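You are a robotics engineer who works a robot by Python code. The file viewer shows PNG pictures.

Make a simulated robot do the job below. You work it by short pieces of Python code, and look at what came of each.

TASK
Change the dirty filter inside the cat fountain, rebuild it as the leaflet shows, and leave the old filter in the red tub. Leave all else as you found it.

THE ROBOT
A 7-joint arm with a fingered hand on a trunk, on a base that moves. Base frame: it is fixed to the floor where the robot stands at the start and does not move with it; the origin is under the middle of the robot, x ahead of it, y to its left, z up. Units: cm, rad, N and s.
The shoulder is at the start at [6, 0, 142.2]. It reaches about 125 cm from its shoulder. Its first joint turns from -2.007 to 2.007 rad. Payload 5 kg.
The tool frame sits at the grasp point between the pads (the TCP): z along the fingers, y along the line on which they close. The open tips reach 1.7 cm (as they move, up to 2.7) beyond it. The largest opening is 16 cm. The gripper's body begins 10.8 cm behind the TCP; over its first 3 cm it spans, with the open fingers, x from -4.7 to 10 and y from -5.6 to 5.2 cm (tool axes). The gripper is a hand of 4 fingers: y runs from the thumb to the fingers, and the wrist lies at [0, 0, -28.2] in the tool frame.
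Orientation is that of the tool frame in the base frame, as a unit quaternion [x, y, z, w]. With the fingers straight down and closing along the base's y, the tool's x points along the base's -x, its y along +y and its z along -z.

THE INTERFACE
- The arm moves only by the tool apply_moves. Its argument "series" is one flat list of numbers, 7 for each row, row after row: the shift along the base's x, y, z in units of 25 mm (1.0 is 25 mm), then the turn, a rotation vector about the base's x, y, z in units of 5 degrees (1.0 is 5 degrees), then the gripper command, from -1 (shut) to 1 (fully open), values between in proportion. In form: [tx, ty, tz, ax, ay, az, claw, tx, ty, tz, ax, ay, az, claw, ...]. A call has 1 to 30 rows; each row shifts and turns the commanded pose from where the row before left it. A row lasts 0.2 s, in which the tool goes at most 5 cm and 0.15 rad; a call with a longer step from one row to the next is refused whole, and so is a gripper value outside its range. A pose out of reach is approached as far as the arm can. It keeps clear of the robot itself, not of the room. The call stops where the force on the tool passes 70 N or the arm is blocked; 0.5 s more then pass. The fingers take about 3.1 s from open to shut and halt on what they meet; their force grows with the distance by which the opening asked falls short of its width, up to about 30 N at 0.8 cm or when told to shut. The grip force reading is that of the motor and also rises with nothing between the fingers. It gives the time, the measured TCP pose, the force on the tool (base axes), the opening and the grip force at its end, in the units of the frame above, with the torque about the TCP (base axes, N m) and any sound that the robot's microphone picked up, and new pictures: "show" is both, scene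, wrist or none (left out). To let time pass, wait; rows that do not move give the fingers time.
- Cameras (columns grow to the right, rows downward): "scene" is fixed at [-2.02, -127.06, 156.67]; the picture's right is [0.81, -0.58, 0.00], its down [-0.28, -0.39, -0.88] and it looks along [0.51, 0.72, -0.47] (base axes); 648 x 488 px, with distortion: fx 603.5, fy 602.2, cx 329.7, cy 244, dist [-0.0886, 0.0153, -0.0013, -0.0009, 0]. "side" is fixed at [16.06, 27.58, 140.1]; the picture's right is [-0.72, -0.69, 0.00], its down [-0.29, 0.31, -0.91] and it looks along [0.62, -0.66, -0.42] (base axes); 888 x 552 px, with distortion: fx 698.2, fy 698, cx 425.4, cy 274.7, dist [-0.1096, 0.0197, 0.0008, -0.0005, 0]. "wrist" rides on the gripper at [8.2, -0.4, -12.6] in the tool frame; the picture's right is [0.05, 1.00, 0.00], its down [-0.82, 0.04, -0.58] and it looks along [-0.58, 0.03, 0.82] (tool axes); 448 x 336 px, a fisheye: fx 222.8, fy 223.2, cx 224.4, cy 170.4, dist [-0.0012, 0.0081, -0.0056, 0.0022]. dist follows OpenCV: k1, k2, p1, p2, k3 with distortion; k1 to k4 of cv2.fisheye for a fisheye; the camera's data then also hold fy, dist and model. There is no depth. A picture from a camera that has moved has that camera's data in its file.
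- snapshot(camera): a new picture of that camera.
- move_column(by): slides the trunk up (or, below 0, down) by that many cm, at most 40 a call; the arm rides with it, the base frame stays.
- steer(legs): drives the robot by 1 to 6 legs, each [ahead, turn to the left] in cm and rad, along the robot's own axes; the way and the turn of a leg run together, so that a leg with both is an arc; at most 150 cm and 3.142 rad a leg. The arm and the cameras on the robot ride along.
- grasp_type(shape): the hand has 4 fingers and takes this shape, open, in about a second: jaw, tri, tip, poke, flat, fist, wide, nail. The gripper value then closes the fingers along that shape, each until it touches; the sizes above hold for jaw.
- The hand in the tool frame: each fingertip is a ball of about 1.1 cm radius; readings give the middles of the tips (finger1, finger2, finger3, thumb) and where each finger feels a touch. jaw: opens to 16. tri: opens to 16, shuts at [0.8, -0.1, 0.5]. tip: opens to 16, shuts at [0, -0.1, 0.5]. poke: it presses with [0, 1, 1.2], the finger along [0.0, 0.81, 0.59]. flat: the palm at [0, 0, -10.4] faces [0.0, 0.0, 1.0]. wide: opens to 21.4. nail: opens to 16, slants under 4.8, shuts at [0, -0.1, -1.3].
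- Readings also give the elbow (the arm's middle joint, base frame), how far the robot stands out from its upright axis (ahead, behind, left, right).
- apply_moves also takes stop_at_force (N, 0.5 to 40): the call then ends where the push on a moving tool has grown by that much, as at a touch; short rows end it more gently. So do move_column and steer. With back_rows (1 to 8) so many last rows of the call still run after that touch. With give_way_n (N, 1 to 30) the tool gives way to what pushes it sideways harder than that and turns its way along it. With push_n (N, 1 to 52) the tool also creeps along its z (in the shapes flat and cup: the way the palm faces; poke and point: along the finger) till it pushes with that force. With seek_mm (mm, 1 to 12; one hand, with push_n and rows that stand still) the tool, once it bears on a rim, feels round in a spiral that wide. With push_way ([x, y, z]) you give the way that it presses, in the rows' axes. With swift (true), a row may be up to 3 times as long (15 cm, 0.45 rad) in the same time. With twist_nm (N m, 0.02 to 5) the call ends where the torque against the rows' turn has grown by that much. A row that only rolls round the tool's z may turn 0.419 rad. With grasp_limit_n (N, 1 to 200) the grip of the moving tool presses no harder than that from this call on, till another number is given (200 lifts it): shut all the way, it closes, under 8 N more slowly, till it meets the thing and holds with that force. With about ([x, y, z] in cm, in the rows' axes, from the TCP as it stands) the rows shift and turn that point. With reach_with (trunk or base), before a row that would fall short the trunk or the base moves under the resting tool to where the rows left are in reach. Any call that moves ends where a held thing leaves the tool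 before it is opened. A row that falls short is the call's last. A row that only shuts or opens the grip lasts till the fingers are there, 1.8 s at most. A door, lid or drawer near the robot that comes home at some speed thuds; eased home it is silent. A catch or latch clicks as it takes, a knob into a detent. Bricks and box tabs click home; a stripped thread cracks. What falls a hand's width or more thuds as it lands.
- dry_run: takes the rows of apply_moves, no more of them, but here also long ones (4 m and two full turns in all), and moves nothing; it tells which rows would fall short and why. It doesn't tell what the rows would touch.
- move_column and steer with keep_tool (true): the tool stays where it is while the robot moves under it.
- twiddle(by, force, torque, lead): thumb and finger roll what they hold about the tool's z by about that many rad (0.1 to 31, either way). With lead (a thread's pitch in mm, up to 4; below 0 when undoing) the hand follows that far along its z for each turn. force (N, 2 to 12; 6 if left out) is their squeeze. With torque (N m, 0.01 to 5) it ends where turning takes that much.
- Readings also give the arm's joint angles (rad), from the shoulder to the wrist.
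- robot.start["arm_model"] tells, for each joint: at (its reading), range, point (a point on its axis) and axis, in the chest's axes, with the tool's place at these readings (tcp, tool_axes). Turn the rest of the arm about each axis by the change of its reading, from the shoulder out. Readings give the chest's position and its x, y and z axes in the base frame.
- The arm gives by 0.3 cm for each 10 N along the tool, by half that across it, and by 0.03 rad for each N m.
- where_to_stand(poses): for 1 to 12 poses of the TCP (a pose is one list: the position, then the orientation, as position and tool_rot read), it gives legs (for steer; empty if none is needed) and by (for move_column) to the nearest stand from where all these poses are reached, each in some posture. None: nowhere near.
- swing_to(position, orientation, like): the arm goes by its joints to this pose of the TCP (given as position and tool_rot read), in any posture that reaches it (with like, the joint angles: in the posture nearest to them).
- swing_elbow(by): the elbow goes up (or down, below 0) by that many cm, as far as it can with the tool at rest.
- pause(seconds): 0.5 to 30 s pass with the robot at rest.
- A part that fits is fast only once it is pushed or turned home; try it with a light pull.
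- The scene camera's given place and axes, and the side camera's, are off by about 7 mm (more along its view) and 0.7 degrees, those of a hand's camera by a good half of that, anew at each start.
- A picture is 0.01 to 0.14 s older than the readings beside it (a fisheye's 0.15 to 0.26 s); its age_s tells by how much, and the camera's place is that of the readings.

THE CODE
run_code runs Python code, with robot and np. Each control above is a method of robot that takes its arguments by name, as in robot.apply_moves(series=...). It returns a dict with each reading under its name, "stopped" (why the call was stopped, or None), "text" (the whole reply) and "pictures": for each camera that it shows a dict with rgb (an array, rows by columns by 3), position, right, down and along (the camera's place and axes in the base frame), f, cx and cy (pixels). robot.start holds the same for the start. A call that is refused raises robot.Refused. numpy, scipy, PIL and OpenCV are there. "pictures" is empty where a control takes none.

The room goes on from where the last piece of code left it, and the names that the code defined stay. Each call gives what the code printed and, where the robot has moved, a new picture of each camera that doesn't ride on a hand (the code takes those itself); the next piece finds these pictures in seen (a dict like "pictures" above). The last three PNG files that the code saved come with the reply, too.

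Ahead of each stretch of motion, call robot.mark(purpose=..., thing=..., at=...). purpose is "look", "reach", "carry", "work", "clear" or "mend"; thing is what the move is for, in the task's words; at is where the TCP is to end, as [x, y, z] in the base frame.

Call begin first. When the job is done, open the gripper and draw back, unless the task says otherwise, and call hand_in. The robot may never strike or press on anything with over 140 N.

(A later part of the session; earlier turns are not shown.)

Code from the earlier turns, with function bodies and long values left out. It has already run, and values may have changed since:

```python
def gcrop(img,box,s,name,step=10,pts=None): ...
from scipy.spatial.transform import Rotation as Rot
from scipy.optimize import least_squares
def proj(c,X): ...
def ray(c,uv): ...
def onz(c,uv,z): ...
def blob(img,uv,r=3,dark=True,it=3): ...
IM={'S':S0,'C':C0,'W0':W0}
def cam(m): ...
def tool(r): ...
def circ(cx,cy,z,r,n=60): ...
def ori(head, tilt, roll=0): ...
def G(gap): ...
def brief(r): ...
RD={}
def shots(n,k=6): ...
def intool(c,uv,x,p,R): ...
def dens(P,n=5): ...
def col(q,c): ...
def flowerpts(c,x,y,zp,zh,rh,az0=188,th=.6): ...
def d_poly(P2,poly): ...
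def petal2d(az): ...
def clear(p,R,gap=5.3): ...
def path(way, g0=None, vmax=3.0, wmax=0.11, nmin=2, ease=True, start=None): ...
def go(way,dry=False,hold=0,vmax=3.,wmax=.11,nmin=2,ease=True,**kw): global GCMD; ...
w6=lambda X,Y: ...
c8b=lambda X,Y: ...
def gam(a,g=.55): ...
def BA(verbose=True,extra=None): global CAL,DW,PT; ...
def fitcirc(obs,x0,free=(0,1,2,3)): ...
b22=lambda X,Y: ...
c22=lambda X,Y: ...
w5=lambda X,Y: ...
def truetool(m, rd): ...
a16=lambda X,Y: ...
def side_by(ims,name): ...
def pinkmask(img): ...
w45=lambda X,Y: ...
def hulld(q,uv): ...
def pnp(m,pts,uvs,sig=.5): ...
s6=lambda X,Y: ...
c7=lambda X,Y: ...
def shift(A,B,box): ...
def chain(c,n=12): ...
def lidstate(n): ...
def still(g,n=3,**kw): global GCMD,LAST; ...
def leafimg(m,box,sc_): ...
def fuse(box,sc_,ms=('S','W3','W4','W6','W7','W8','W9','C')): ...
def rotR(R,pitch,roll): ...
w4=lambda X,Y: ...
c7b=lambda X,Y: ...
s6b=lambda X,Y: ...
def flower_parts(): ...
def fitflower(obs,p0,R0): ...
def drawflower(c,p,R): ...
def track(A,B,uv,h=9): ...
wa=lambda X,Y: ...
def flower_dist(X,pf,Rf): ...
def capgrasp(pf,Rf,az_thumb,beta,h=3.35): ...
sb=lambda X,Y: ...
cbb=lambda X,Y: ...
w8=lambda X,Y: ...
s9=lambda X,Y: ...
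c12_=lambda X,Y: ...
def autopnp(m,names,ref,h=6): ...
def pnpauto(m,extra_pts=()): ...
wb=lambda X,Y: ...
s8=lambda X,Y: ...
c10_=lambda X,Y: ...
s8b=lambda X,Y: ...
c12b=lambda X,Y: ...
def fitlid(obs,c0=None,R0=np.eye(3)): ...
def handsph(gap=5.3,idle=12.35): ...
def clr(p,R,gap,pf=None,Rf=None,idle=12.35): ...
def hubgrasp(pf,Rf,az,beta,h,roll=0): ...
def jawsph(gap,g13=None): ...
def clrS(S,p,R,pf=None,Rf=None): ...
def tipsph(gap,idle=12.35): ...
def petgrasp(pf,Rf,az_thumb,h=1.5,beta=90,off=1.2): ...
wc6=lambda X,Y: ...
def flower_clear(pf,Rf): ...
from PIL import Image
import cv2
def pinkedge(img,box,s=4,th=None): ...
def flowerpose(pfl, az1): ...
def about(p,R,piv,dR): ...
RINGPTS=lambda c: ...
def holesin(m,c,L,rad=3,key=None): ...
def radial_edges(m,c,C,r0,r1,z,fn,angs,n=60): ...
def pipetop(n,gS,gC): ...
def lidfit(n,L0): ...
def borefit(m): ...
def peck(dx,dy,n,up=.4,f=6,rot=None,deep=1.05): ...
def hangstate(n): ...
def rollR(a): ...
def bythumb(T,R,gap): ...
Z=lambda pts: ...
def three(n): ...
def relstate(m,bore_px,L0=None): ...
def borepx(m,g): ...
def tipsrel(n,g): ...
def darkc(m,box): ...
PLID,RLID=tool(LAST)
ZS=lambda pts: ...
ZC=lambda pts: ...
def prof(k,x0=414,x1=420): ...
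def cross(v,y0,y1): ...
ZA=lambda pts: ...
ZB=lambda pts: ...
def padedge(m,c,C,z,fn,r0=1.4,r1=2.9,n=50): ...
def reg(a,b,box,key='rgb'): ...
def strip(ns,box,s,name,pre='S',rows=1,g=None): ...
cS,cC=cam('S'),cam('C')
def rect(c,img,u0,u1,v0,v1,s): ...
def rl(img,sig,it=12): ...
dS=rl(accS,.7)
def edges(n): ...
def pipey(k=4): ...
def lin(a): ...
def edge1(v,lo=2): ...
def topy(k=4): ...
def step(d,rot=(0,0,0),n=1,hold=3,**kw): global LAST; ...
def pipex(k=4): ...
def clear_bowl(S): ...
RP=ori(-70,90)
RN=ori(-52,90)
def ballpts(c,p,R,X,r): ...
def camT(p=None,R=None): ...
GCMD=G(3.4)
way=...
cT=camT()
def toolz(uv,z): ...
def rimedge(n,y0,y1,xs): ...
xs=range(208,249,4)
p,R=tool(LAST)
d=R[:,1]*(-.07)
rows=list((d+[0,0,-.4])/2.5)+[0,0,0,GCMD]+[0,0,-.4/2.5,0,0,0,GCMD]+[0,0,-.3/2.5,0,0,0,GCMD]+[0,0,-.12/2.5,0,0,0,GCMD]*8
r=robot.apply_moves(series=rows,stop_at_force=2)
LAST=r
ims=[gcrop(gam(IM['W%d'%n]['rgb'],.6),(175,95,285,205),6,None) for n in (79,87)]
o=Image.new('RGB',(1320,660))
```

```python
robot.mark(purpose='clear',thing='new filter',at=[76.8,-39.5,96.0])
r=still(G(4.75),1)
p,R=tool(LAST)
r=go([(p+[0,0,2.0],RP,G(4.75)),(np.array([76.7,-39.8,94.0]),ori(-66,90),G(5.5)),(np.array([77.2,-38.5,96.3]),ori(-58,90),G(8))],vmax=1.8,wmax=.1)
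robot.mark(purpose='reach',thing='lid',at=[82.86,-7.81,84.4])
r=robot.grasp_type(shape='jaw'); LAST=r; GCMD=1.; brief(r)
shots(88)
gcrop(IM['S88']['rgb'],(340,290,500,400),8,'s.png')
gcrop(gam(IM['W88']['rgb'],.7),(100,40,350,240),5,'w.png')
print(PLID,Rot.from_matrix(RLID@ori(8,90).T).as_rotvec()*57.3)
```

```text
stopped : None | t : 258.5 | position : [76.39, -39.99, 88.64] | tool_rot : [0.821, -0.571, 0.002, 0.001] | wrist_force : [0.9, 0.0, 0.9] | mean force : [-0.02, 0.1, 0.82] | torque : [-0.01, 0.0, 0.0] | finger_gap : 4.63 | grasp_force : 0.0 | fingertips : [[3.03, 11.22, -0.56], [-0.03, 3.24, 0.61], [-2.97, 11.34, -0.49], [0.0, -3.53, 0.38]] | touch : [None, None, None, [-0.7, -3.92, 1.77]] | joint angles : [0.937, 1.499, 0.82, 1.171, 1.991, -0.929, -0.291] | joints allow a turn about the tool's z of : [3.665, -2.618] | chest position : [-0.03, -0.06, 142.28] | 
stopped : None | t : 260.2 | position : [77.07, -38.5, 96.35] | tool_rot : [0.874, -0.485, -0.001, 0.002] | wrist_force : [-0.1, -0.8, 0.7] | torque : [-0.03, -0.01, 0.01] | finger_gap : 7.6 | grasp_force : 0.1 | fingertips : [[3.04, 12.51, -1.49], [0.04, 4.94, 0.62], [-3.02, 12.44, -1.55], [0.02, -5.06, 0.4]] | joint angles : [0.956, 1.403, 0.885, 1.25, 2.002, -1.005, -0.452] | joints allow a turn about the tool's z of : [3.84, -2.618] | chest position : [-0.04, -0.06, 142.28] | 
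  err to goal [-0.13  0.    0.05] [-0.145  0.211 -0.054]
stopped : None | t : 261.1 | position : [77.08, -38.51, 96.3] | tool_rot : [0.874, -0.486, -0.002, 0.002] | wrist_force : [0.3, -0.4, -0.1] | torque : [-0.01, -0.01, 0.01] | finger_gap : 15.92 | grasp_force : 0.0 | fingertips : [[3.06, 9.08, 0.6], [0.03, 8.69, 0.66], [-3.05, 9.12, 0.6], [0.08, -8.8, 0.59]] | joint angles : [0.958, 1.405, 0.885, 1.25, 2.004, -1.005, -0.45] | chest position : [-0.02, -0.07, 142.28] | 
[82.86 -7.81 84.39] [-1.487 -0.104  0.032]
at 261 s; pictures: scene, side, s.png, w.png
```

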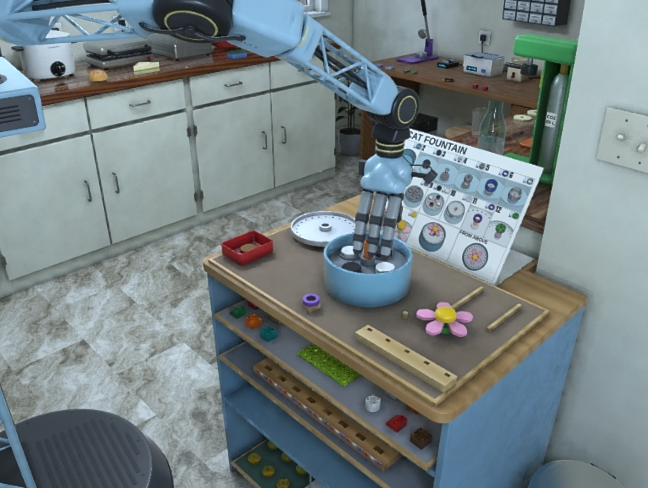

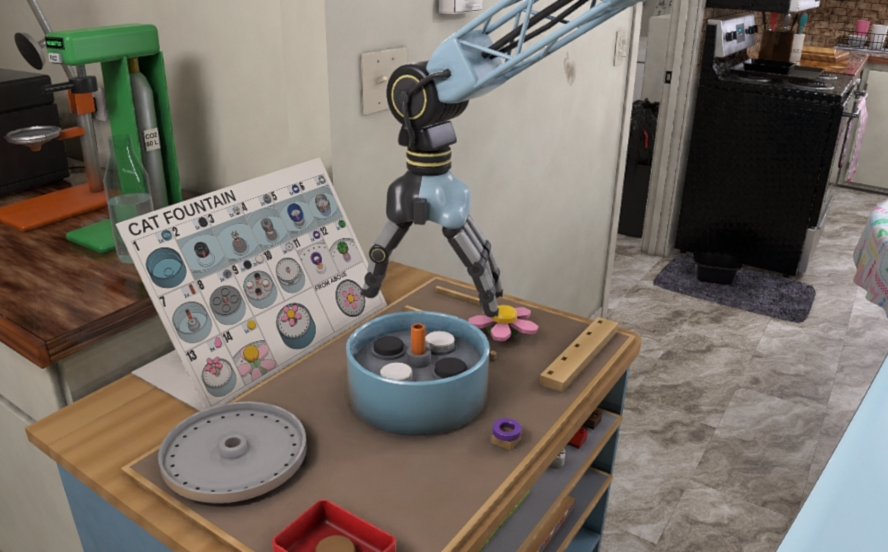

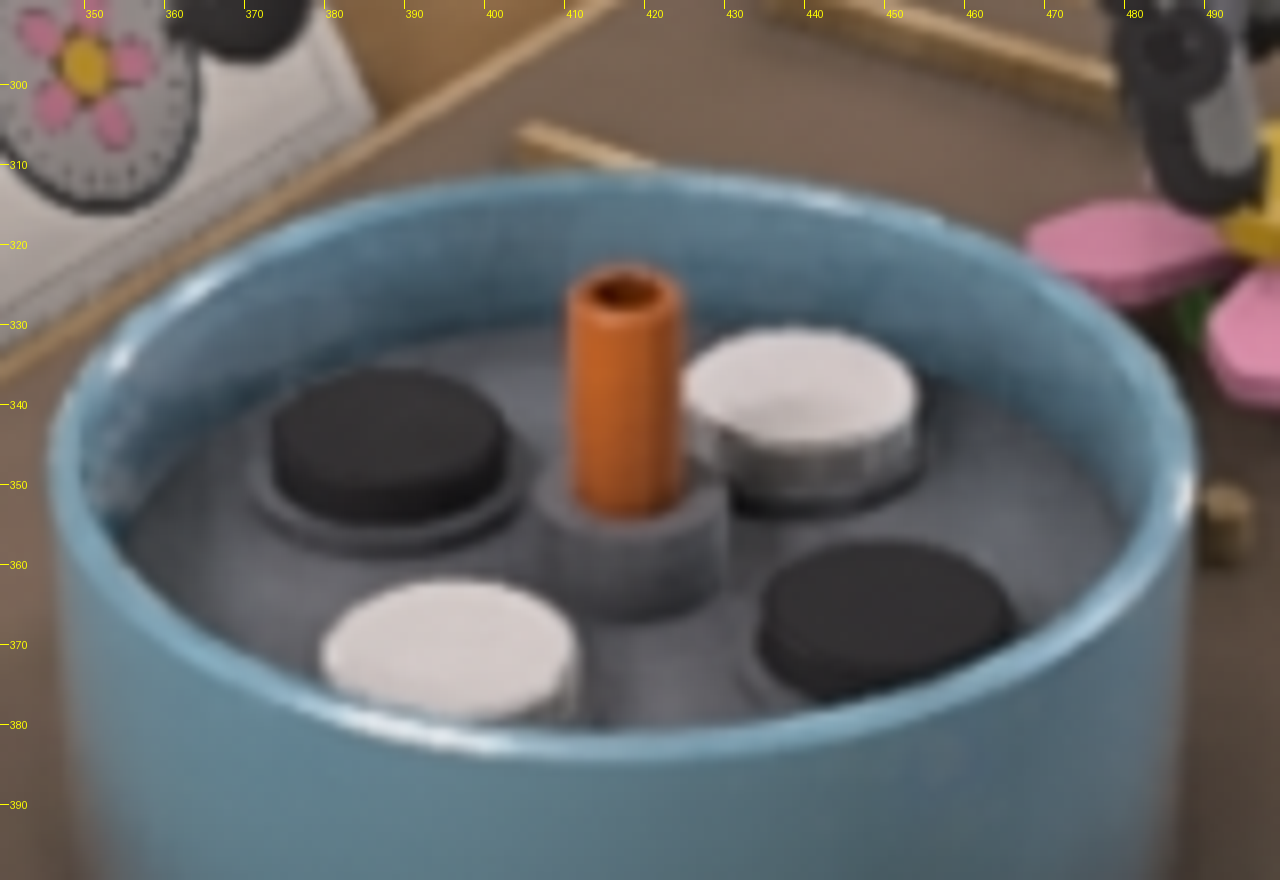

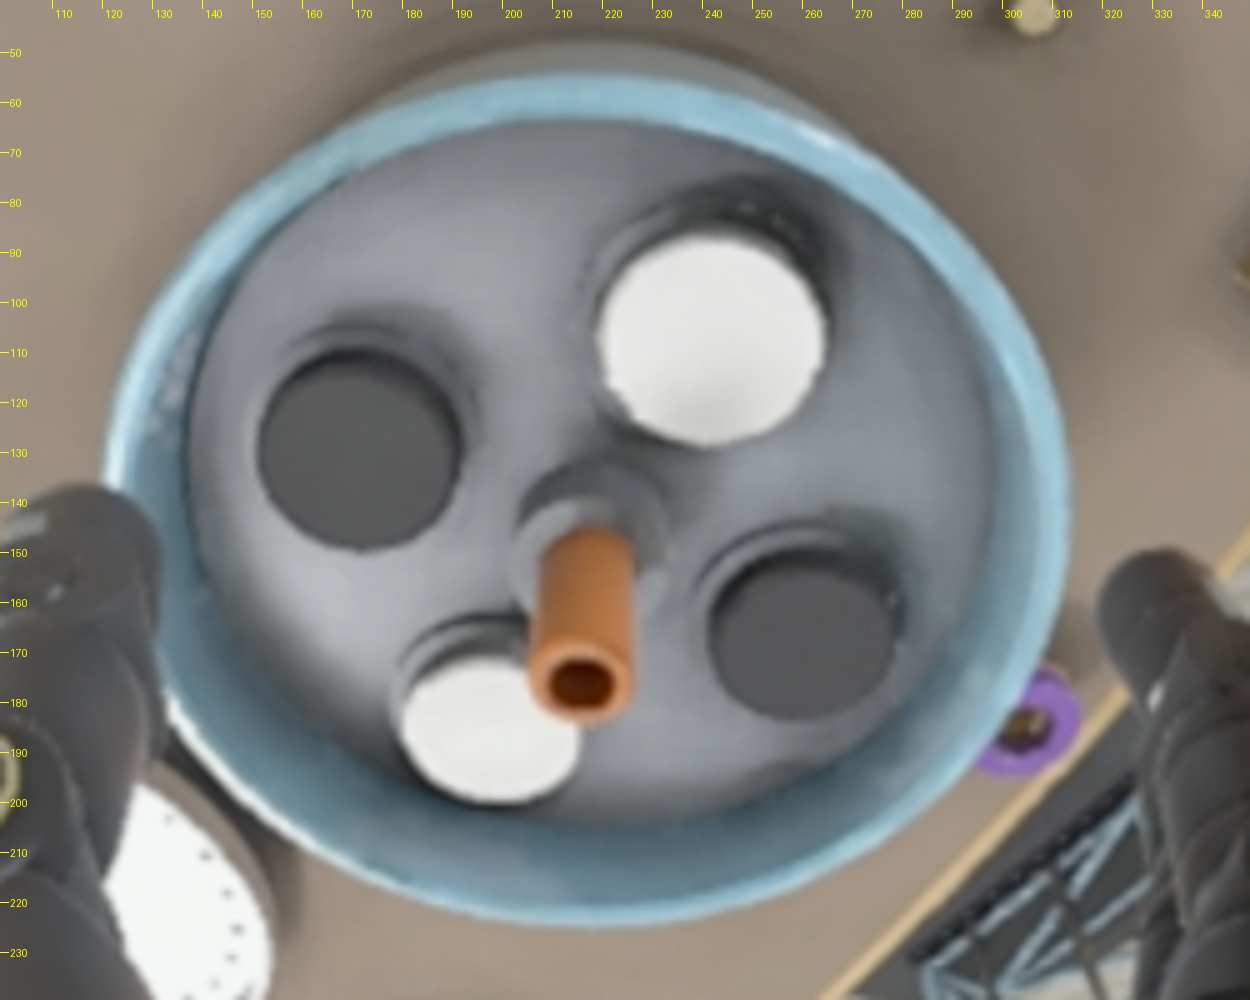

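```python
c=cam('W88'); p,R=tool(LAST)
C={}
for nme,c0,fn in (('new',(76.4,-40.1),lambda s:s[:,2]),('white',(74.8,-29.6),lambda s:s[:,2]),('blackE',(81.0,-34.1),lambda s:255-s[:,1]),('blackW',(70.4,-35.9),lambda s:255-s[:,1])):
    E=padedge('W88',c,c0,87.9,fn); 
    q0=proj(c,[[c0[0],c0[1],87.9]])[0]; E=E[E[:,1]>q0[1]-4]
    x,res=fitcirc([(c,E)],[c0[0],c0[1],87.9,2.2],free=(0,1)); C[nme]=x[:2]; print(nme,x.round(2),len(E),np.abs(res).max())
b=blob(IM['W88']['rgb'],np.array((215.7,176.)),6); print('pipe',onz(c,b,92.5).round(2))
ctrT=(C['blackE']+C['blackW'])/2; print(ctrT,np.degrees(np.arctan2(*(C['blackE']-C['blackW'])[::-1])),np.linalg.norm(C['blackE']-C['blackW'])/2)
pts=[tuple(q) for q in proj(c,circ(ctrT[0],ctrT[1],88.55,1.72,n=30))]+[tuple(q) for q in proj(c,circ(ctrT[0],ctrT[1],86.8,1.72,n=30))]
gcrop(gam(IM['W88']['rgb'],.7),(180,115,260,195),12,'w.png',pts=pts)
a=rect(cS,dS,7,21.5,11,20,70); Image.fromarray(gam(np.clip(a,0,255).astype(np.uint8),.8)).save('s.png')
```

```text
new [ 76.35 -40.16  87.9    2.2 ] 16 0.6
white [ 74.7  -29.15  87.9    2.2 ] 18 1.0
blackE [ 80.85 -33.87  87.9    2.2 ] 17 3.4
blackW [ 70.16 -35.6   87.9    2.2 ] 16 2.9
pipe [ 75.61 -34.79  92.5 ]
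[ 75.503 -34.734] 9.182155616375175 5.412027436920787
at 261 s; pictures: w.png, s.png
```

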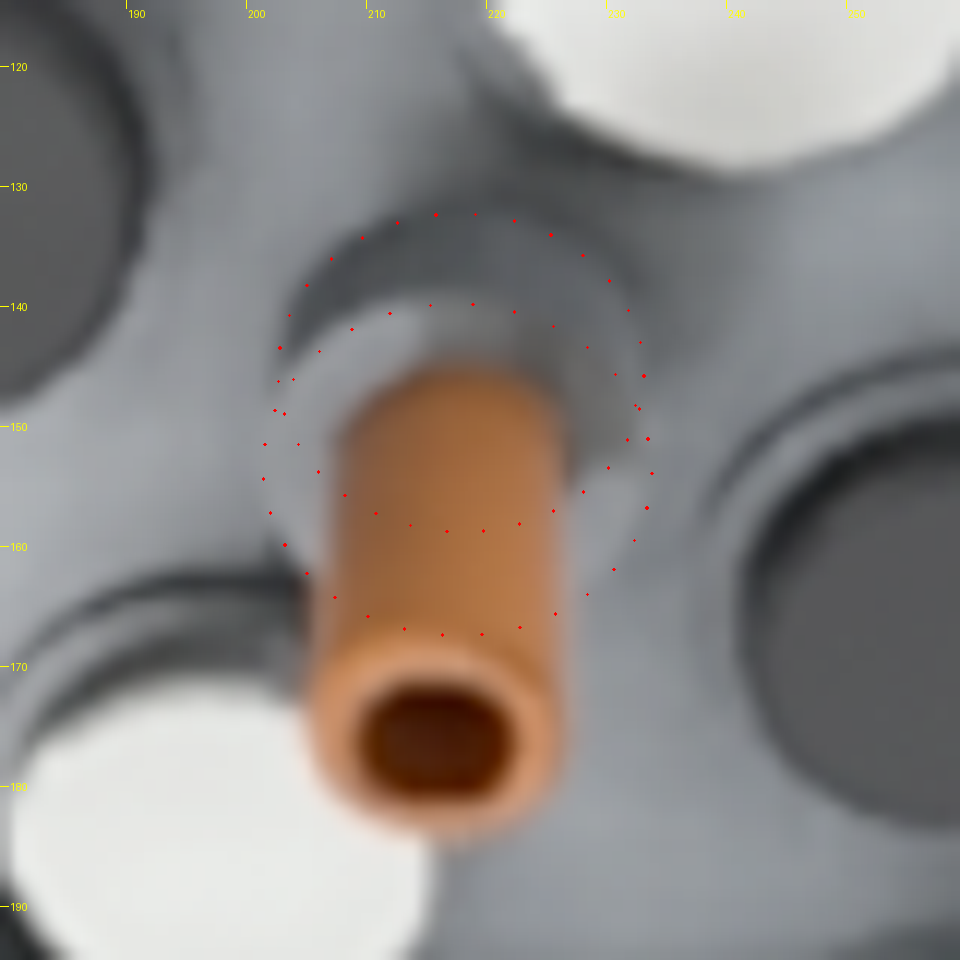

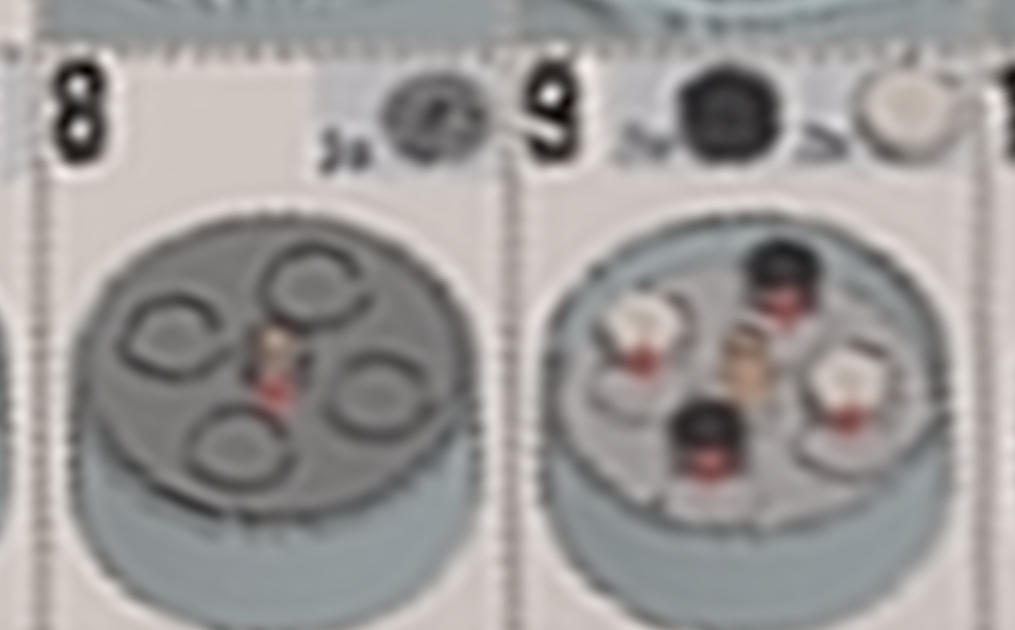

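```python
RY=ori(-36,90); TC=np.array([75.6,-34.82,0])+RY[:,1]*.1
robot.mark(purpose='mend',thing='filter tray (lift it out to reach the loose pump cover)',at=[TC[0],TC[1],88.6])
r=robot.grasp_type(shape='tip'); LAST=r; GCMD=1.
way=[(TC+[.4,-1.0,95.6],ori(-44,90),G(8)),(TC+[0,0,93.3],RY,G(5.2)),(TC+[0,0,90.6],RY,G(4.2))]
ps=path(way,vmax=.75,wmax=.06); print(len(ps),np.round([8*(q[2]+1) for q in ps],1))
r=go(way,vmax=.75,wmax=.06,hold=2)
shots(89)
cT=camT(); pts=[tuple(q) for q in proj(cT,[(1.72*np.cos(t),-.1+1.72*np.sin(t),tool(LAST)[0][2]-88.5) for t in np.linspace(0,6.28,30)])]
gcrop(gam(IM['W89']['rgb'],.7),(140,80,310,230),7,'w.png',pts=pts)
gcrop(IM['S89']['rgb'],(350,290,520,390),7,'s.png')
```

```text
14 [15.1 13.9 12.4 10.8  9.   7.6  6.8  6.   5.2  4.9  4.7  4.5  4.3  4.2]
stopped : None | t : 265.7 | position : [75.7, -34.97, 90.65] | tool_rot : [0.951, -0.31, 0.001, 0.0] | wrist_force : [0.6, -0.3, -0.2] | mean force : [-0.26, 0.19, 0.28] | torque : [0.01, 0.0, 0.02] | finger_gap : 4.18 | grasp_force : 0.0 | fingertips : [[3.0, 12.2, -1.2], [-0.01, 3.08, 0.61], [-2.95, 12.25, -1.36], [0.0, -3.41, 0.31]] | joint angles : [0.958, 1.468, 0.878, 1.312, 1.901, -0.942, -0.73] | joints allow a turn about the tool's z of : [4.189, -2.269] | chest position : [-0.02, -0.07, 142.28] | 
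  err to goal [ 0.159 -0.069  0.05 ] [-0.035 -0.109 -0.109]
at 266 s; pictures: scene, side, w.png, s.png
```

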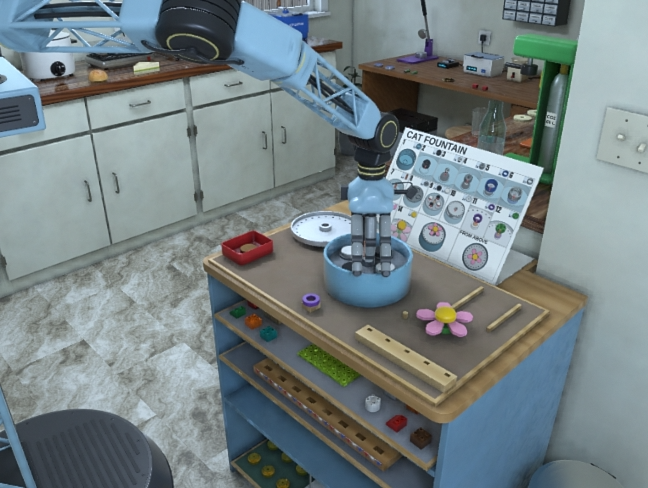

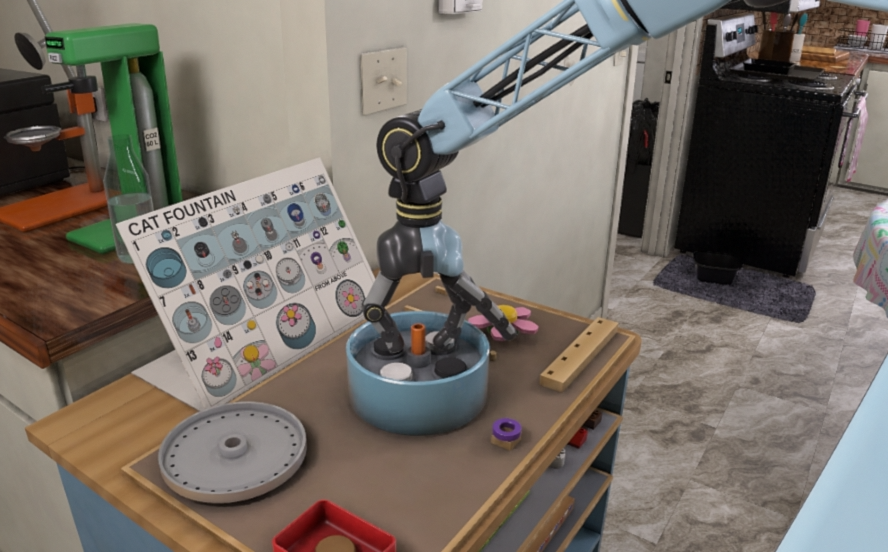

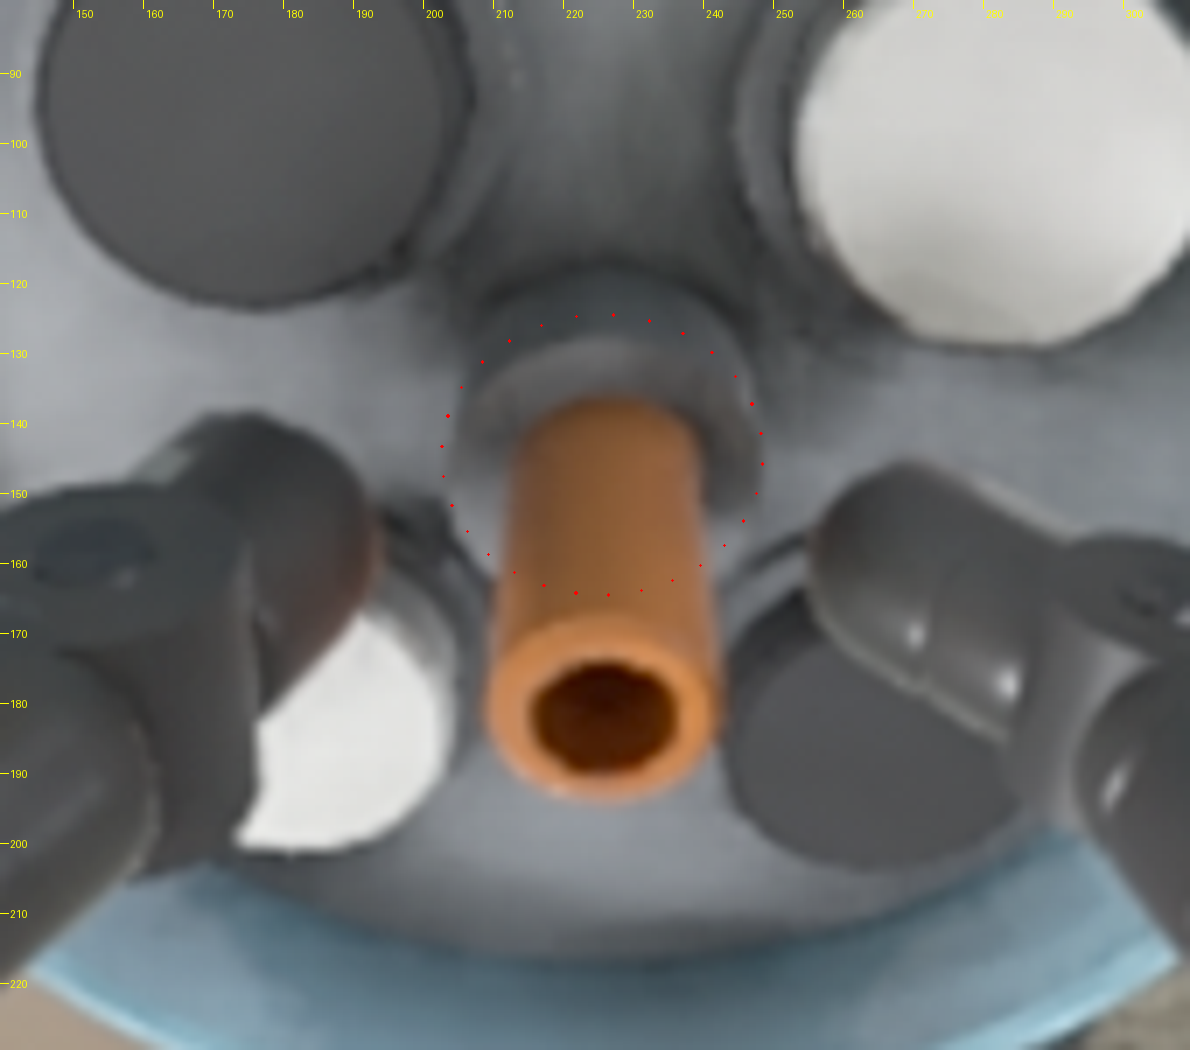

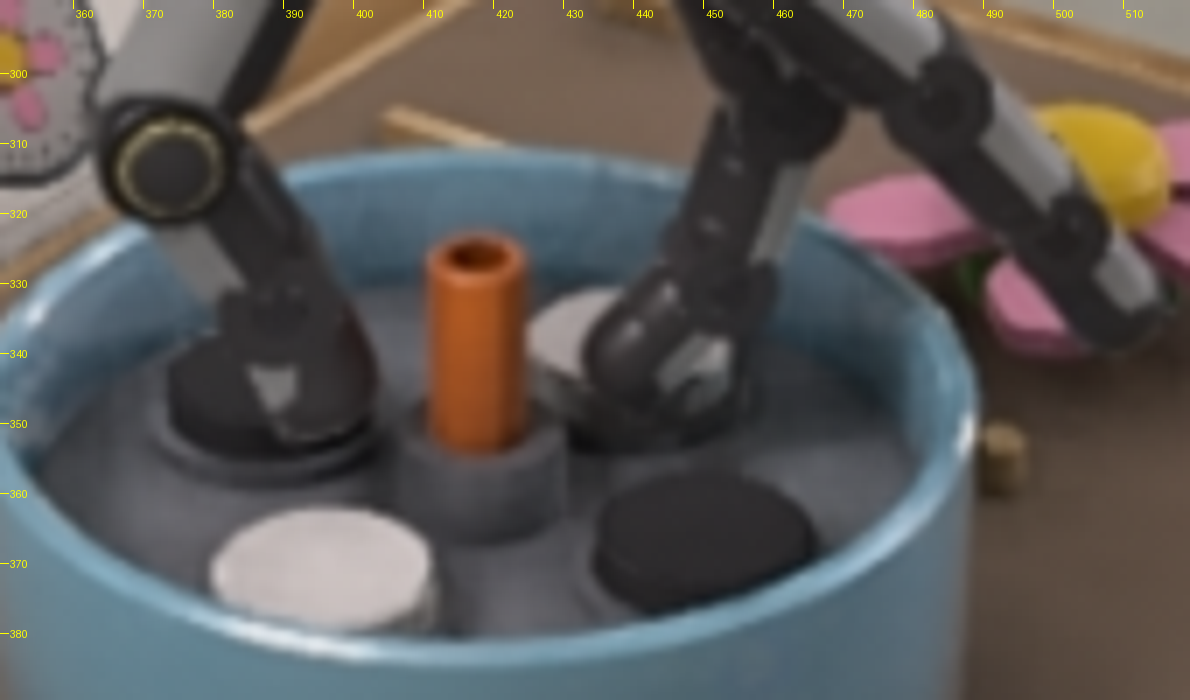

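```python
p,R=tool(LAST)
X=toolz((225.8,181.5),p[2]-92.5)[0]; print(X.round(2), toolz((226,128),p[2]-88.55).round(2), toolz((226,116.5),p[2]-86.7).round(2))
d=R[:,0]*X[0]+R[:,1]*(X[1]+.12)
rows=list((d*.6+[0,0,-.4])/2.5)+[0,0,0,GCMD]+list((d*.4+[0,0,-.5])/2.5)+[0,0,0,GCMD]+[0,0,-.4/2.5,0,0,0,GCMD]+[0,0,-.25/2.5,0,0,0,GCMD]+[0,0,-.11/2.5,0,0,0,GCMD]*7
r=robot.apply_moves(series=rows,stop_at_force=2); LAST=r; brief(r)
shots(90)
pts=[tuple(q) for q in proj(cT,[(1.72*np.cos(t),-.12+1.72*np.sin(t),.08) for t in np.linspace(0,6.28,30)])]
gcrop(gam(IM['W90']['rgb'],.7),(140,80,310,230),7,'w.png',pts=pts)
gcrop(IM['S90']['rgb'],(350,290,520,390),7,'s.png')
```

```text
[-0.23 -0.09 -1.85] [[ 1.47 -0.17  2.1 ]] [[ 1.61 -0.16  3.95]]
stopped : stopped in row 10: the force on the tool changed by as much as was asked; the commanded pose now lies on the row's line, as far along as the tool got | t : 268.1 | position : [75.49, -34.96, 88.77] | tool_rot : [0.951, -0.31, 0.001, 0.0] | wrist_force : [-0.4, -0.1, 0.7] | torque : [0.01, 0.03, 0.04] | finger_gap : 4.3 | grasp_force : 0.0 | fingertips : [[2.98, 12.05, -1.23], [-0.01, 3.08, 0.61], [-2.96, 12.39, -1.51], [0.0, -3.41, 0.31]] | touch : [None, [-0.04, 2.99, 1.88], None, None] | joint angles : [0.949, 1.492, 0.867, 1.295, 1.89, -0.929, -0.73] | joints allow a turn about the tool's z of : [4.189, -2.269] | chest position : [-0.03, -0.06, 142.28] | stopped in row 10 : the force on the tool changed by as much as was asked; the commanded pose now lies on the row's line, as far along as the tool got |
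at 268 s; pictures: scene, side, w.png, s.png
```

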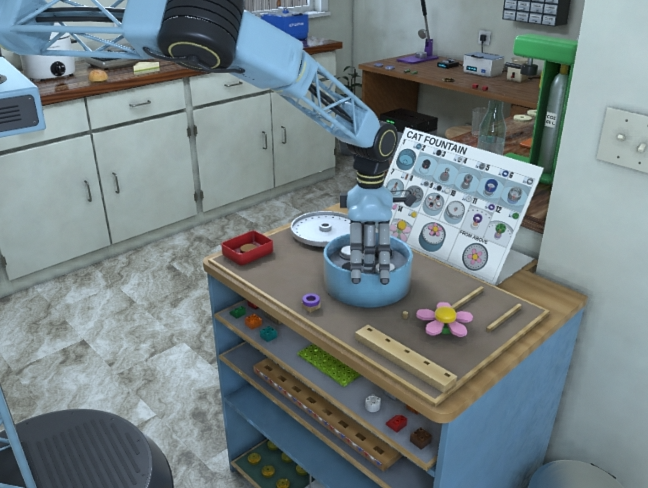

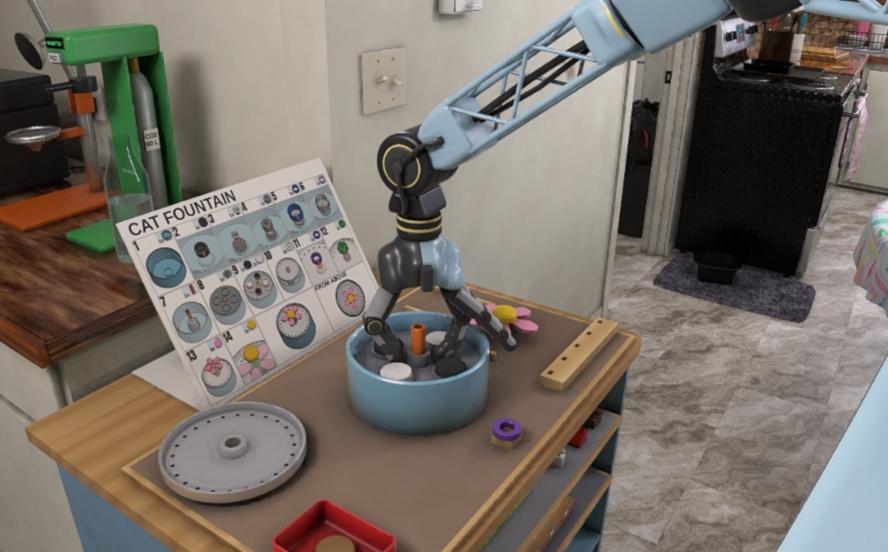

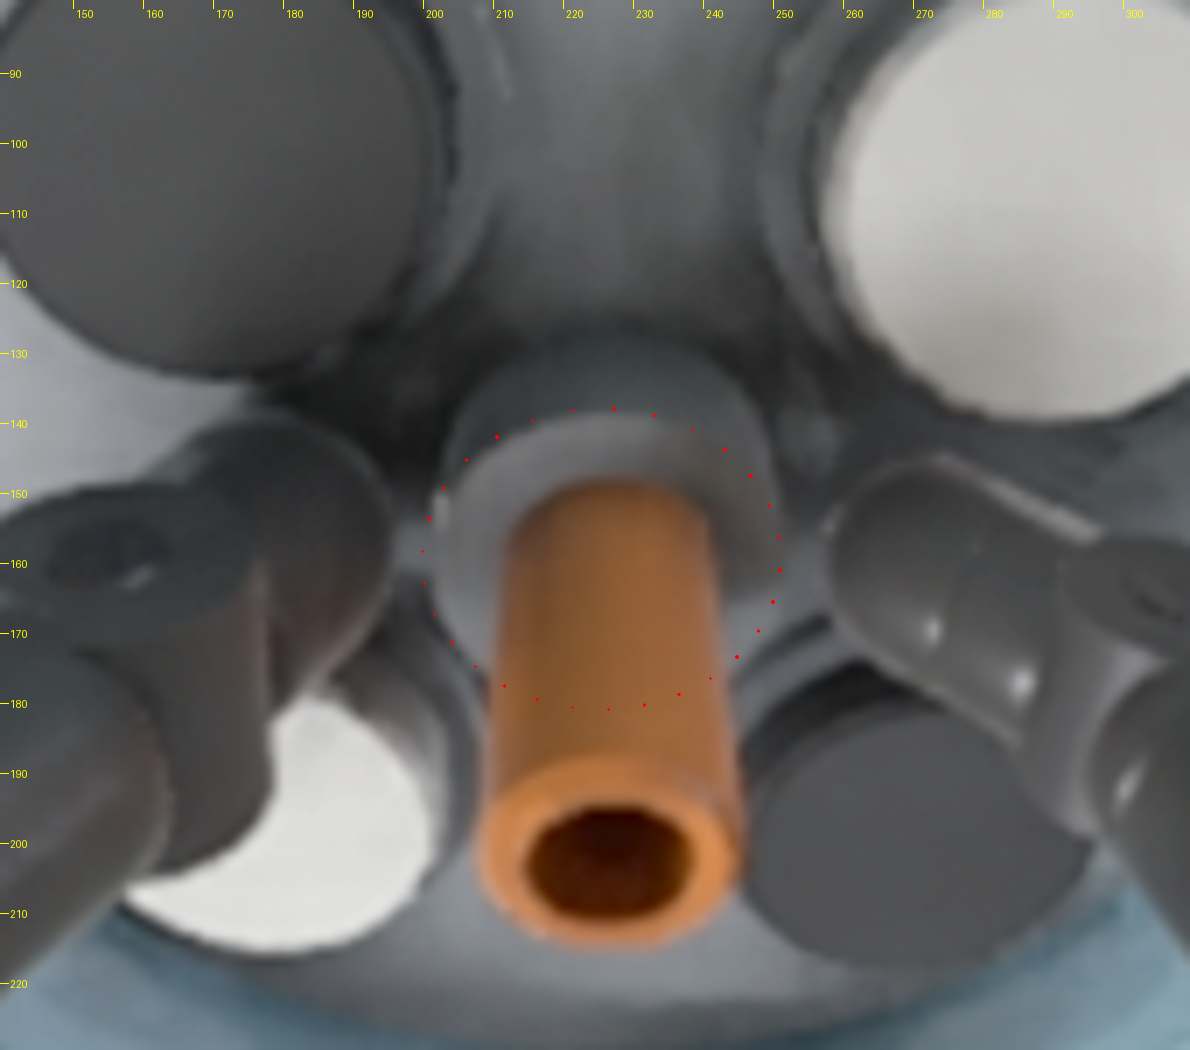

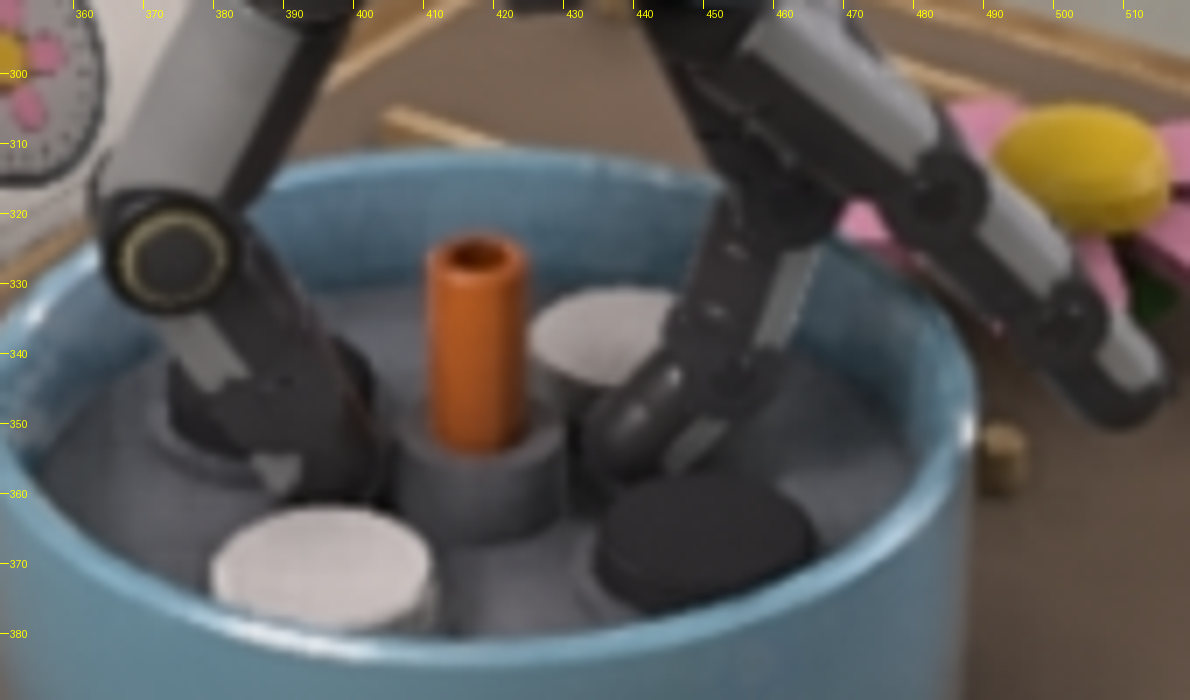

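```python
r=robot.apply_moves(series=[0,0,0,0,0,0,G(2.4)]*4,grasp_limit_n=3); LAST=r; GCMD=G(2.4); brief(r)
PTRAY,RTRAY=tool(LAST); shots(91)
r=robot.apply_moves(series=sum([[0,0,d/2.5,0,0,0,GCMD] for d in (.1,.2,.3,.4,.4)],[])+[0,0,0,0,0,0,GCMD]*3,stop_at_force=5); LAST=r; brief(r)
shots(92)
gcrop(gam(IM['W92']['rgb'],.7),(140,80,310,230),7,'w.png')
strip([91,92],(345,290,520,390),3.9,'s.png')
```

```text
stopped : None | t : 269.4 | position : [75.48, -34.97, 88.77] | tool_rot : [0.951, -0.31, 0.001, 0.0] | wrist_force : [0.6, -0.5, 0.5] | mean force : [0.22, -0.01, 0.65] | torque : [-0.04, 0.01, 0.02] | finger_gap : 3.18 | grasp_force : 3.3 | fingertips : [[3.03, 11.74, -0.82], [0.02, 2.47, 0.66], [-3.05, 11.82, -0.92], [-0.05, -2.92, 0.31]] | touch : [None, [0.08, 1.89, 1.09], None, [0.06, -1.77, 0.4]] | joint angles : [0.949, 1.492, 0.866, 1.295, 1.888, -0.929, -0.73] | joints allow a turn about the tool's z of : [4.189, -2.269] | chest position : [-0.03, -0.06, 142.28] | 
stopped : None | t : 271.2 | position : [75.38, -34.81, 89.99] | tool_rot : [0.951, -0.31, 0.001, 0.0] | wrist_force : [-0.7, 0.0, -2.1] | mean force : [0.23, -0.33, -1.53] | torque : [0.0, -0.01, -0.01] | finger_gap : 3.11 | grasp_force : 3.0 | fingertips : [[3.02, 11.07, -0.51], [0.02, 2.47, 0.66], [-2.99, 11.04, -0.43], [-0.05, -2.92, 0.31]] | touch : [None, [0.03, 1.58, 0.6], None, [0.16, -1.91, 0.56]] | joint angles : [0.956, 1.471, 0.874, 1.314, 1.897, -0.937, -0.726] | joints allow a turn about the tool's z of : [4.189, -2.269] | chest position : [-0.02, -0.07, 142.28] |
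at 271 s; pictures: scene, side, w.png, s.png
```

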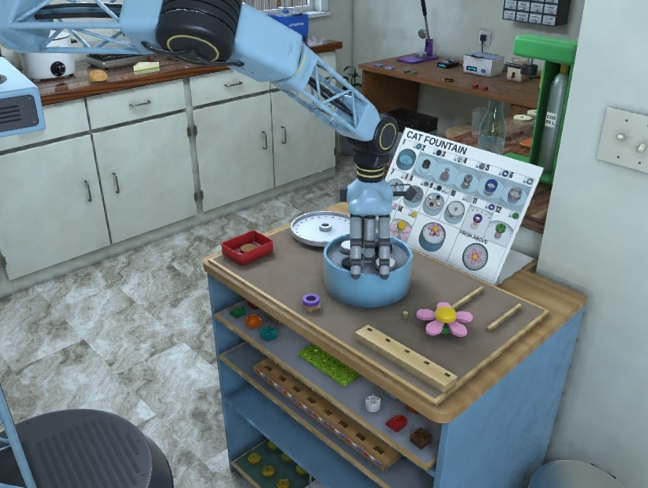

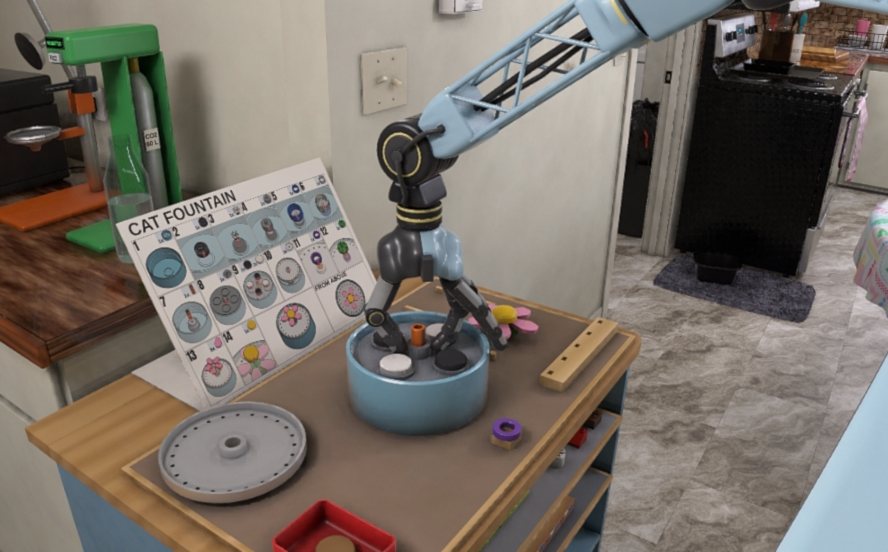

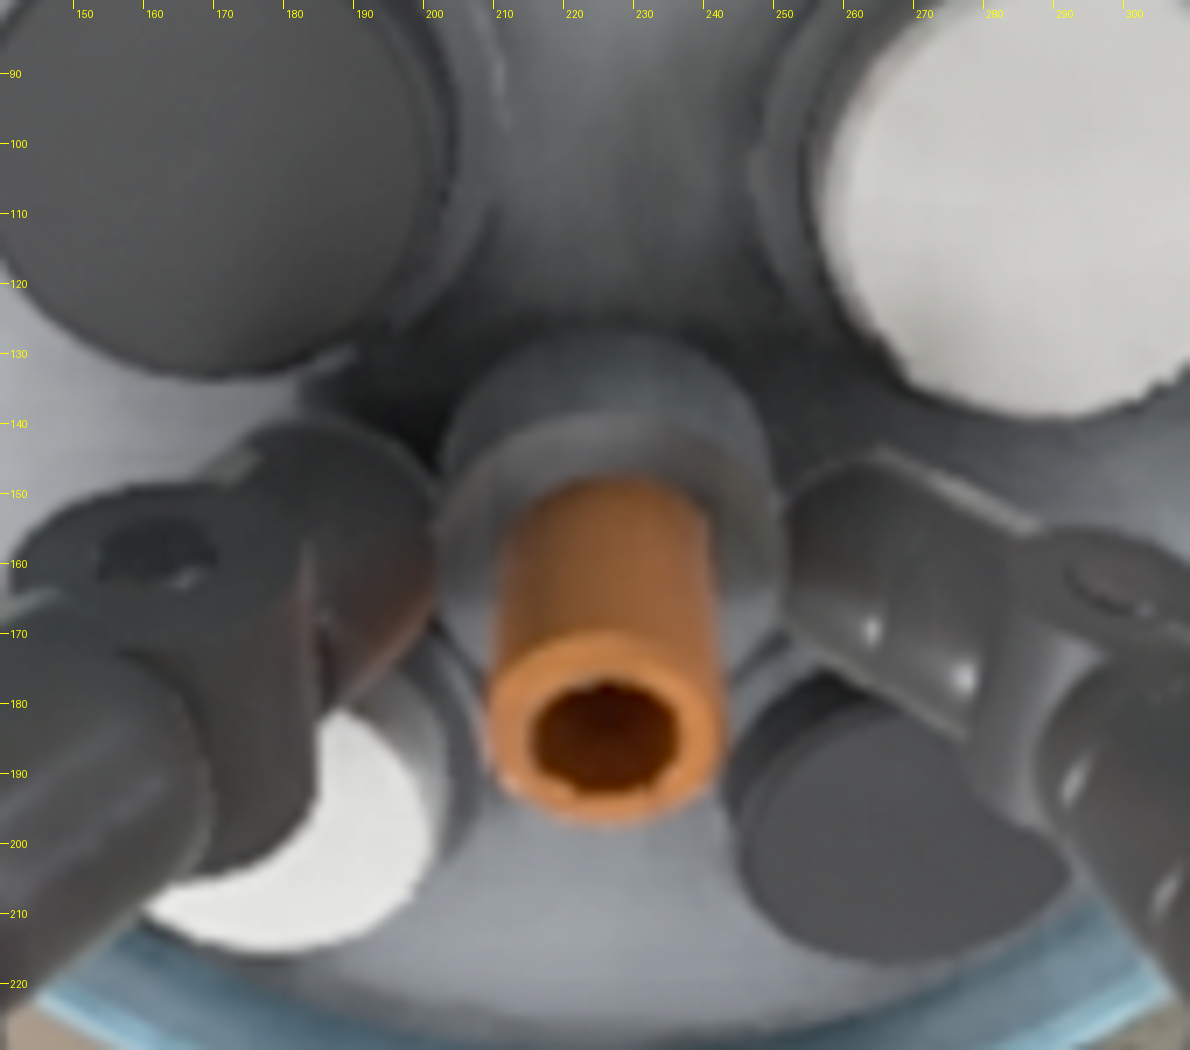

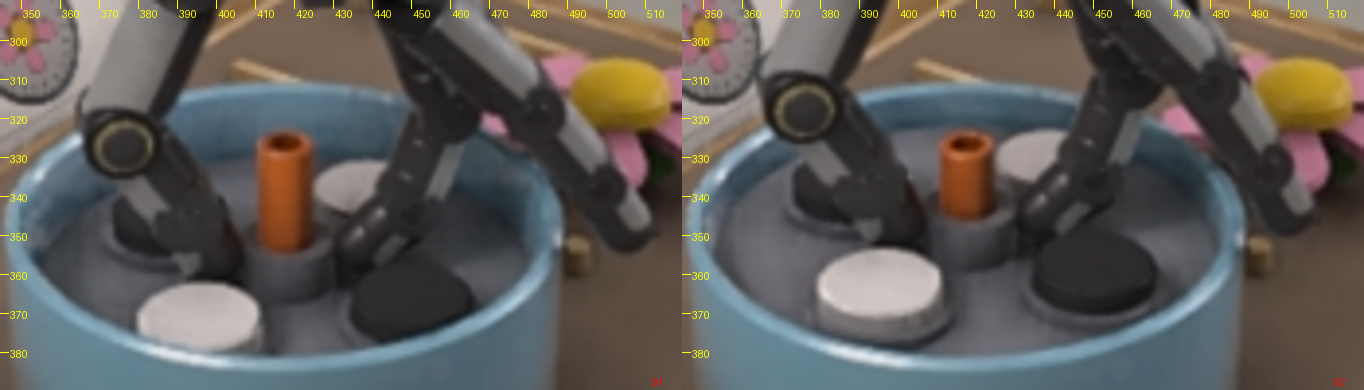

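```python
p,R=tool(LAST)
r=go([(p+[0,0,6.3],R,GCMD)],vmax=.8,stop_at_force=3)
shots(93)
gcrop(gam(IM['W93']['rgb'],.7),(100,50,350,260),5,'w.png')
gcrop(IM['S93']['rgb'],(335,260,520,400),7,'s.png')
gcrop(IM['C93']['rgb'],(310,200,420,300),11,'c.png')
```

```text
stopped : None | t : 274.2 | position : [75.39, -34.86, 96.32] | tool_rot : [0.951, -0.31, 0.001, 0.0] | wrist_force : [0.2, 0.4, -1.5] | torque : [0.0, -0.03, 0.0] | finger_gap : 3.11 | grasp_force : 2.7 | fingertips : [[3.02, 11.07, -0.51], [0.02, 2.47, 0.66], [-2.99, 11.04, -0.43], [-0.05, -2.92, 0.31]] | touch : [None, [0.12, 1.67, 0.65], None, [0.17, -1.87, 0.47]] | joint angles : [0.984, 1.388, 0.913, 1.379, 1.932, -0.983, -0.721] | joints allow a turn about the tool's z of : [4.189, -2.269] | chest position : [-0.02, -0.07, 142.28] | 
  err to goal [ 0.01 -0.05  0.03] [ 0. -0. -0.]
at 274 s; pictures: scene, side, w.png, s.png, c.png
```

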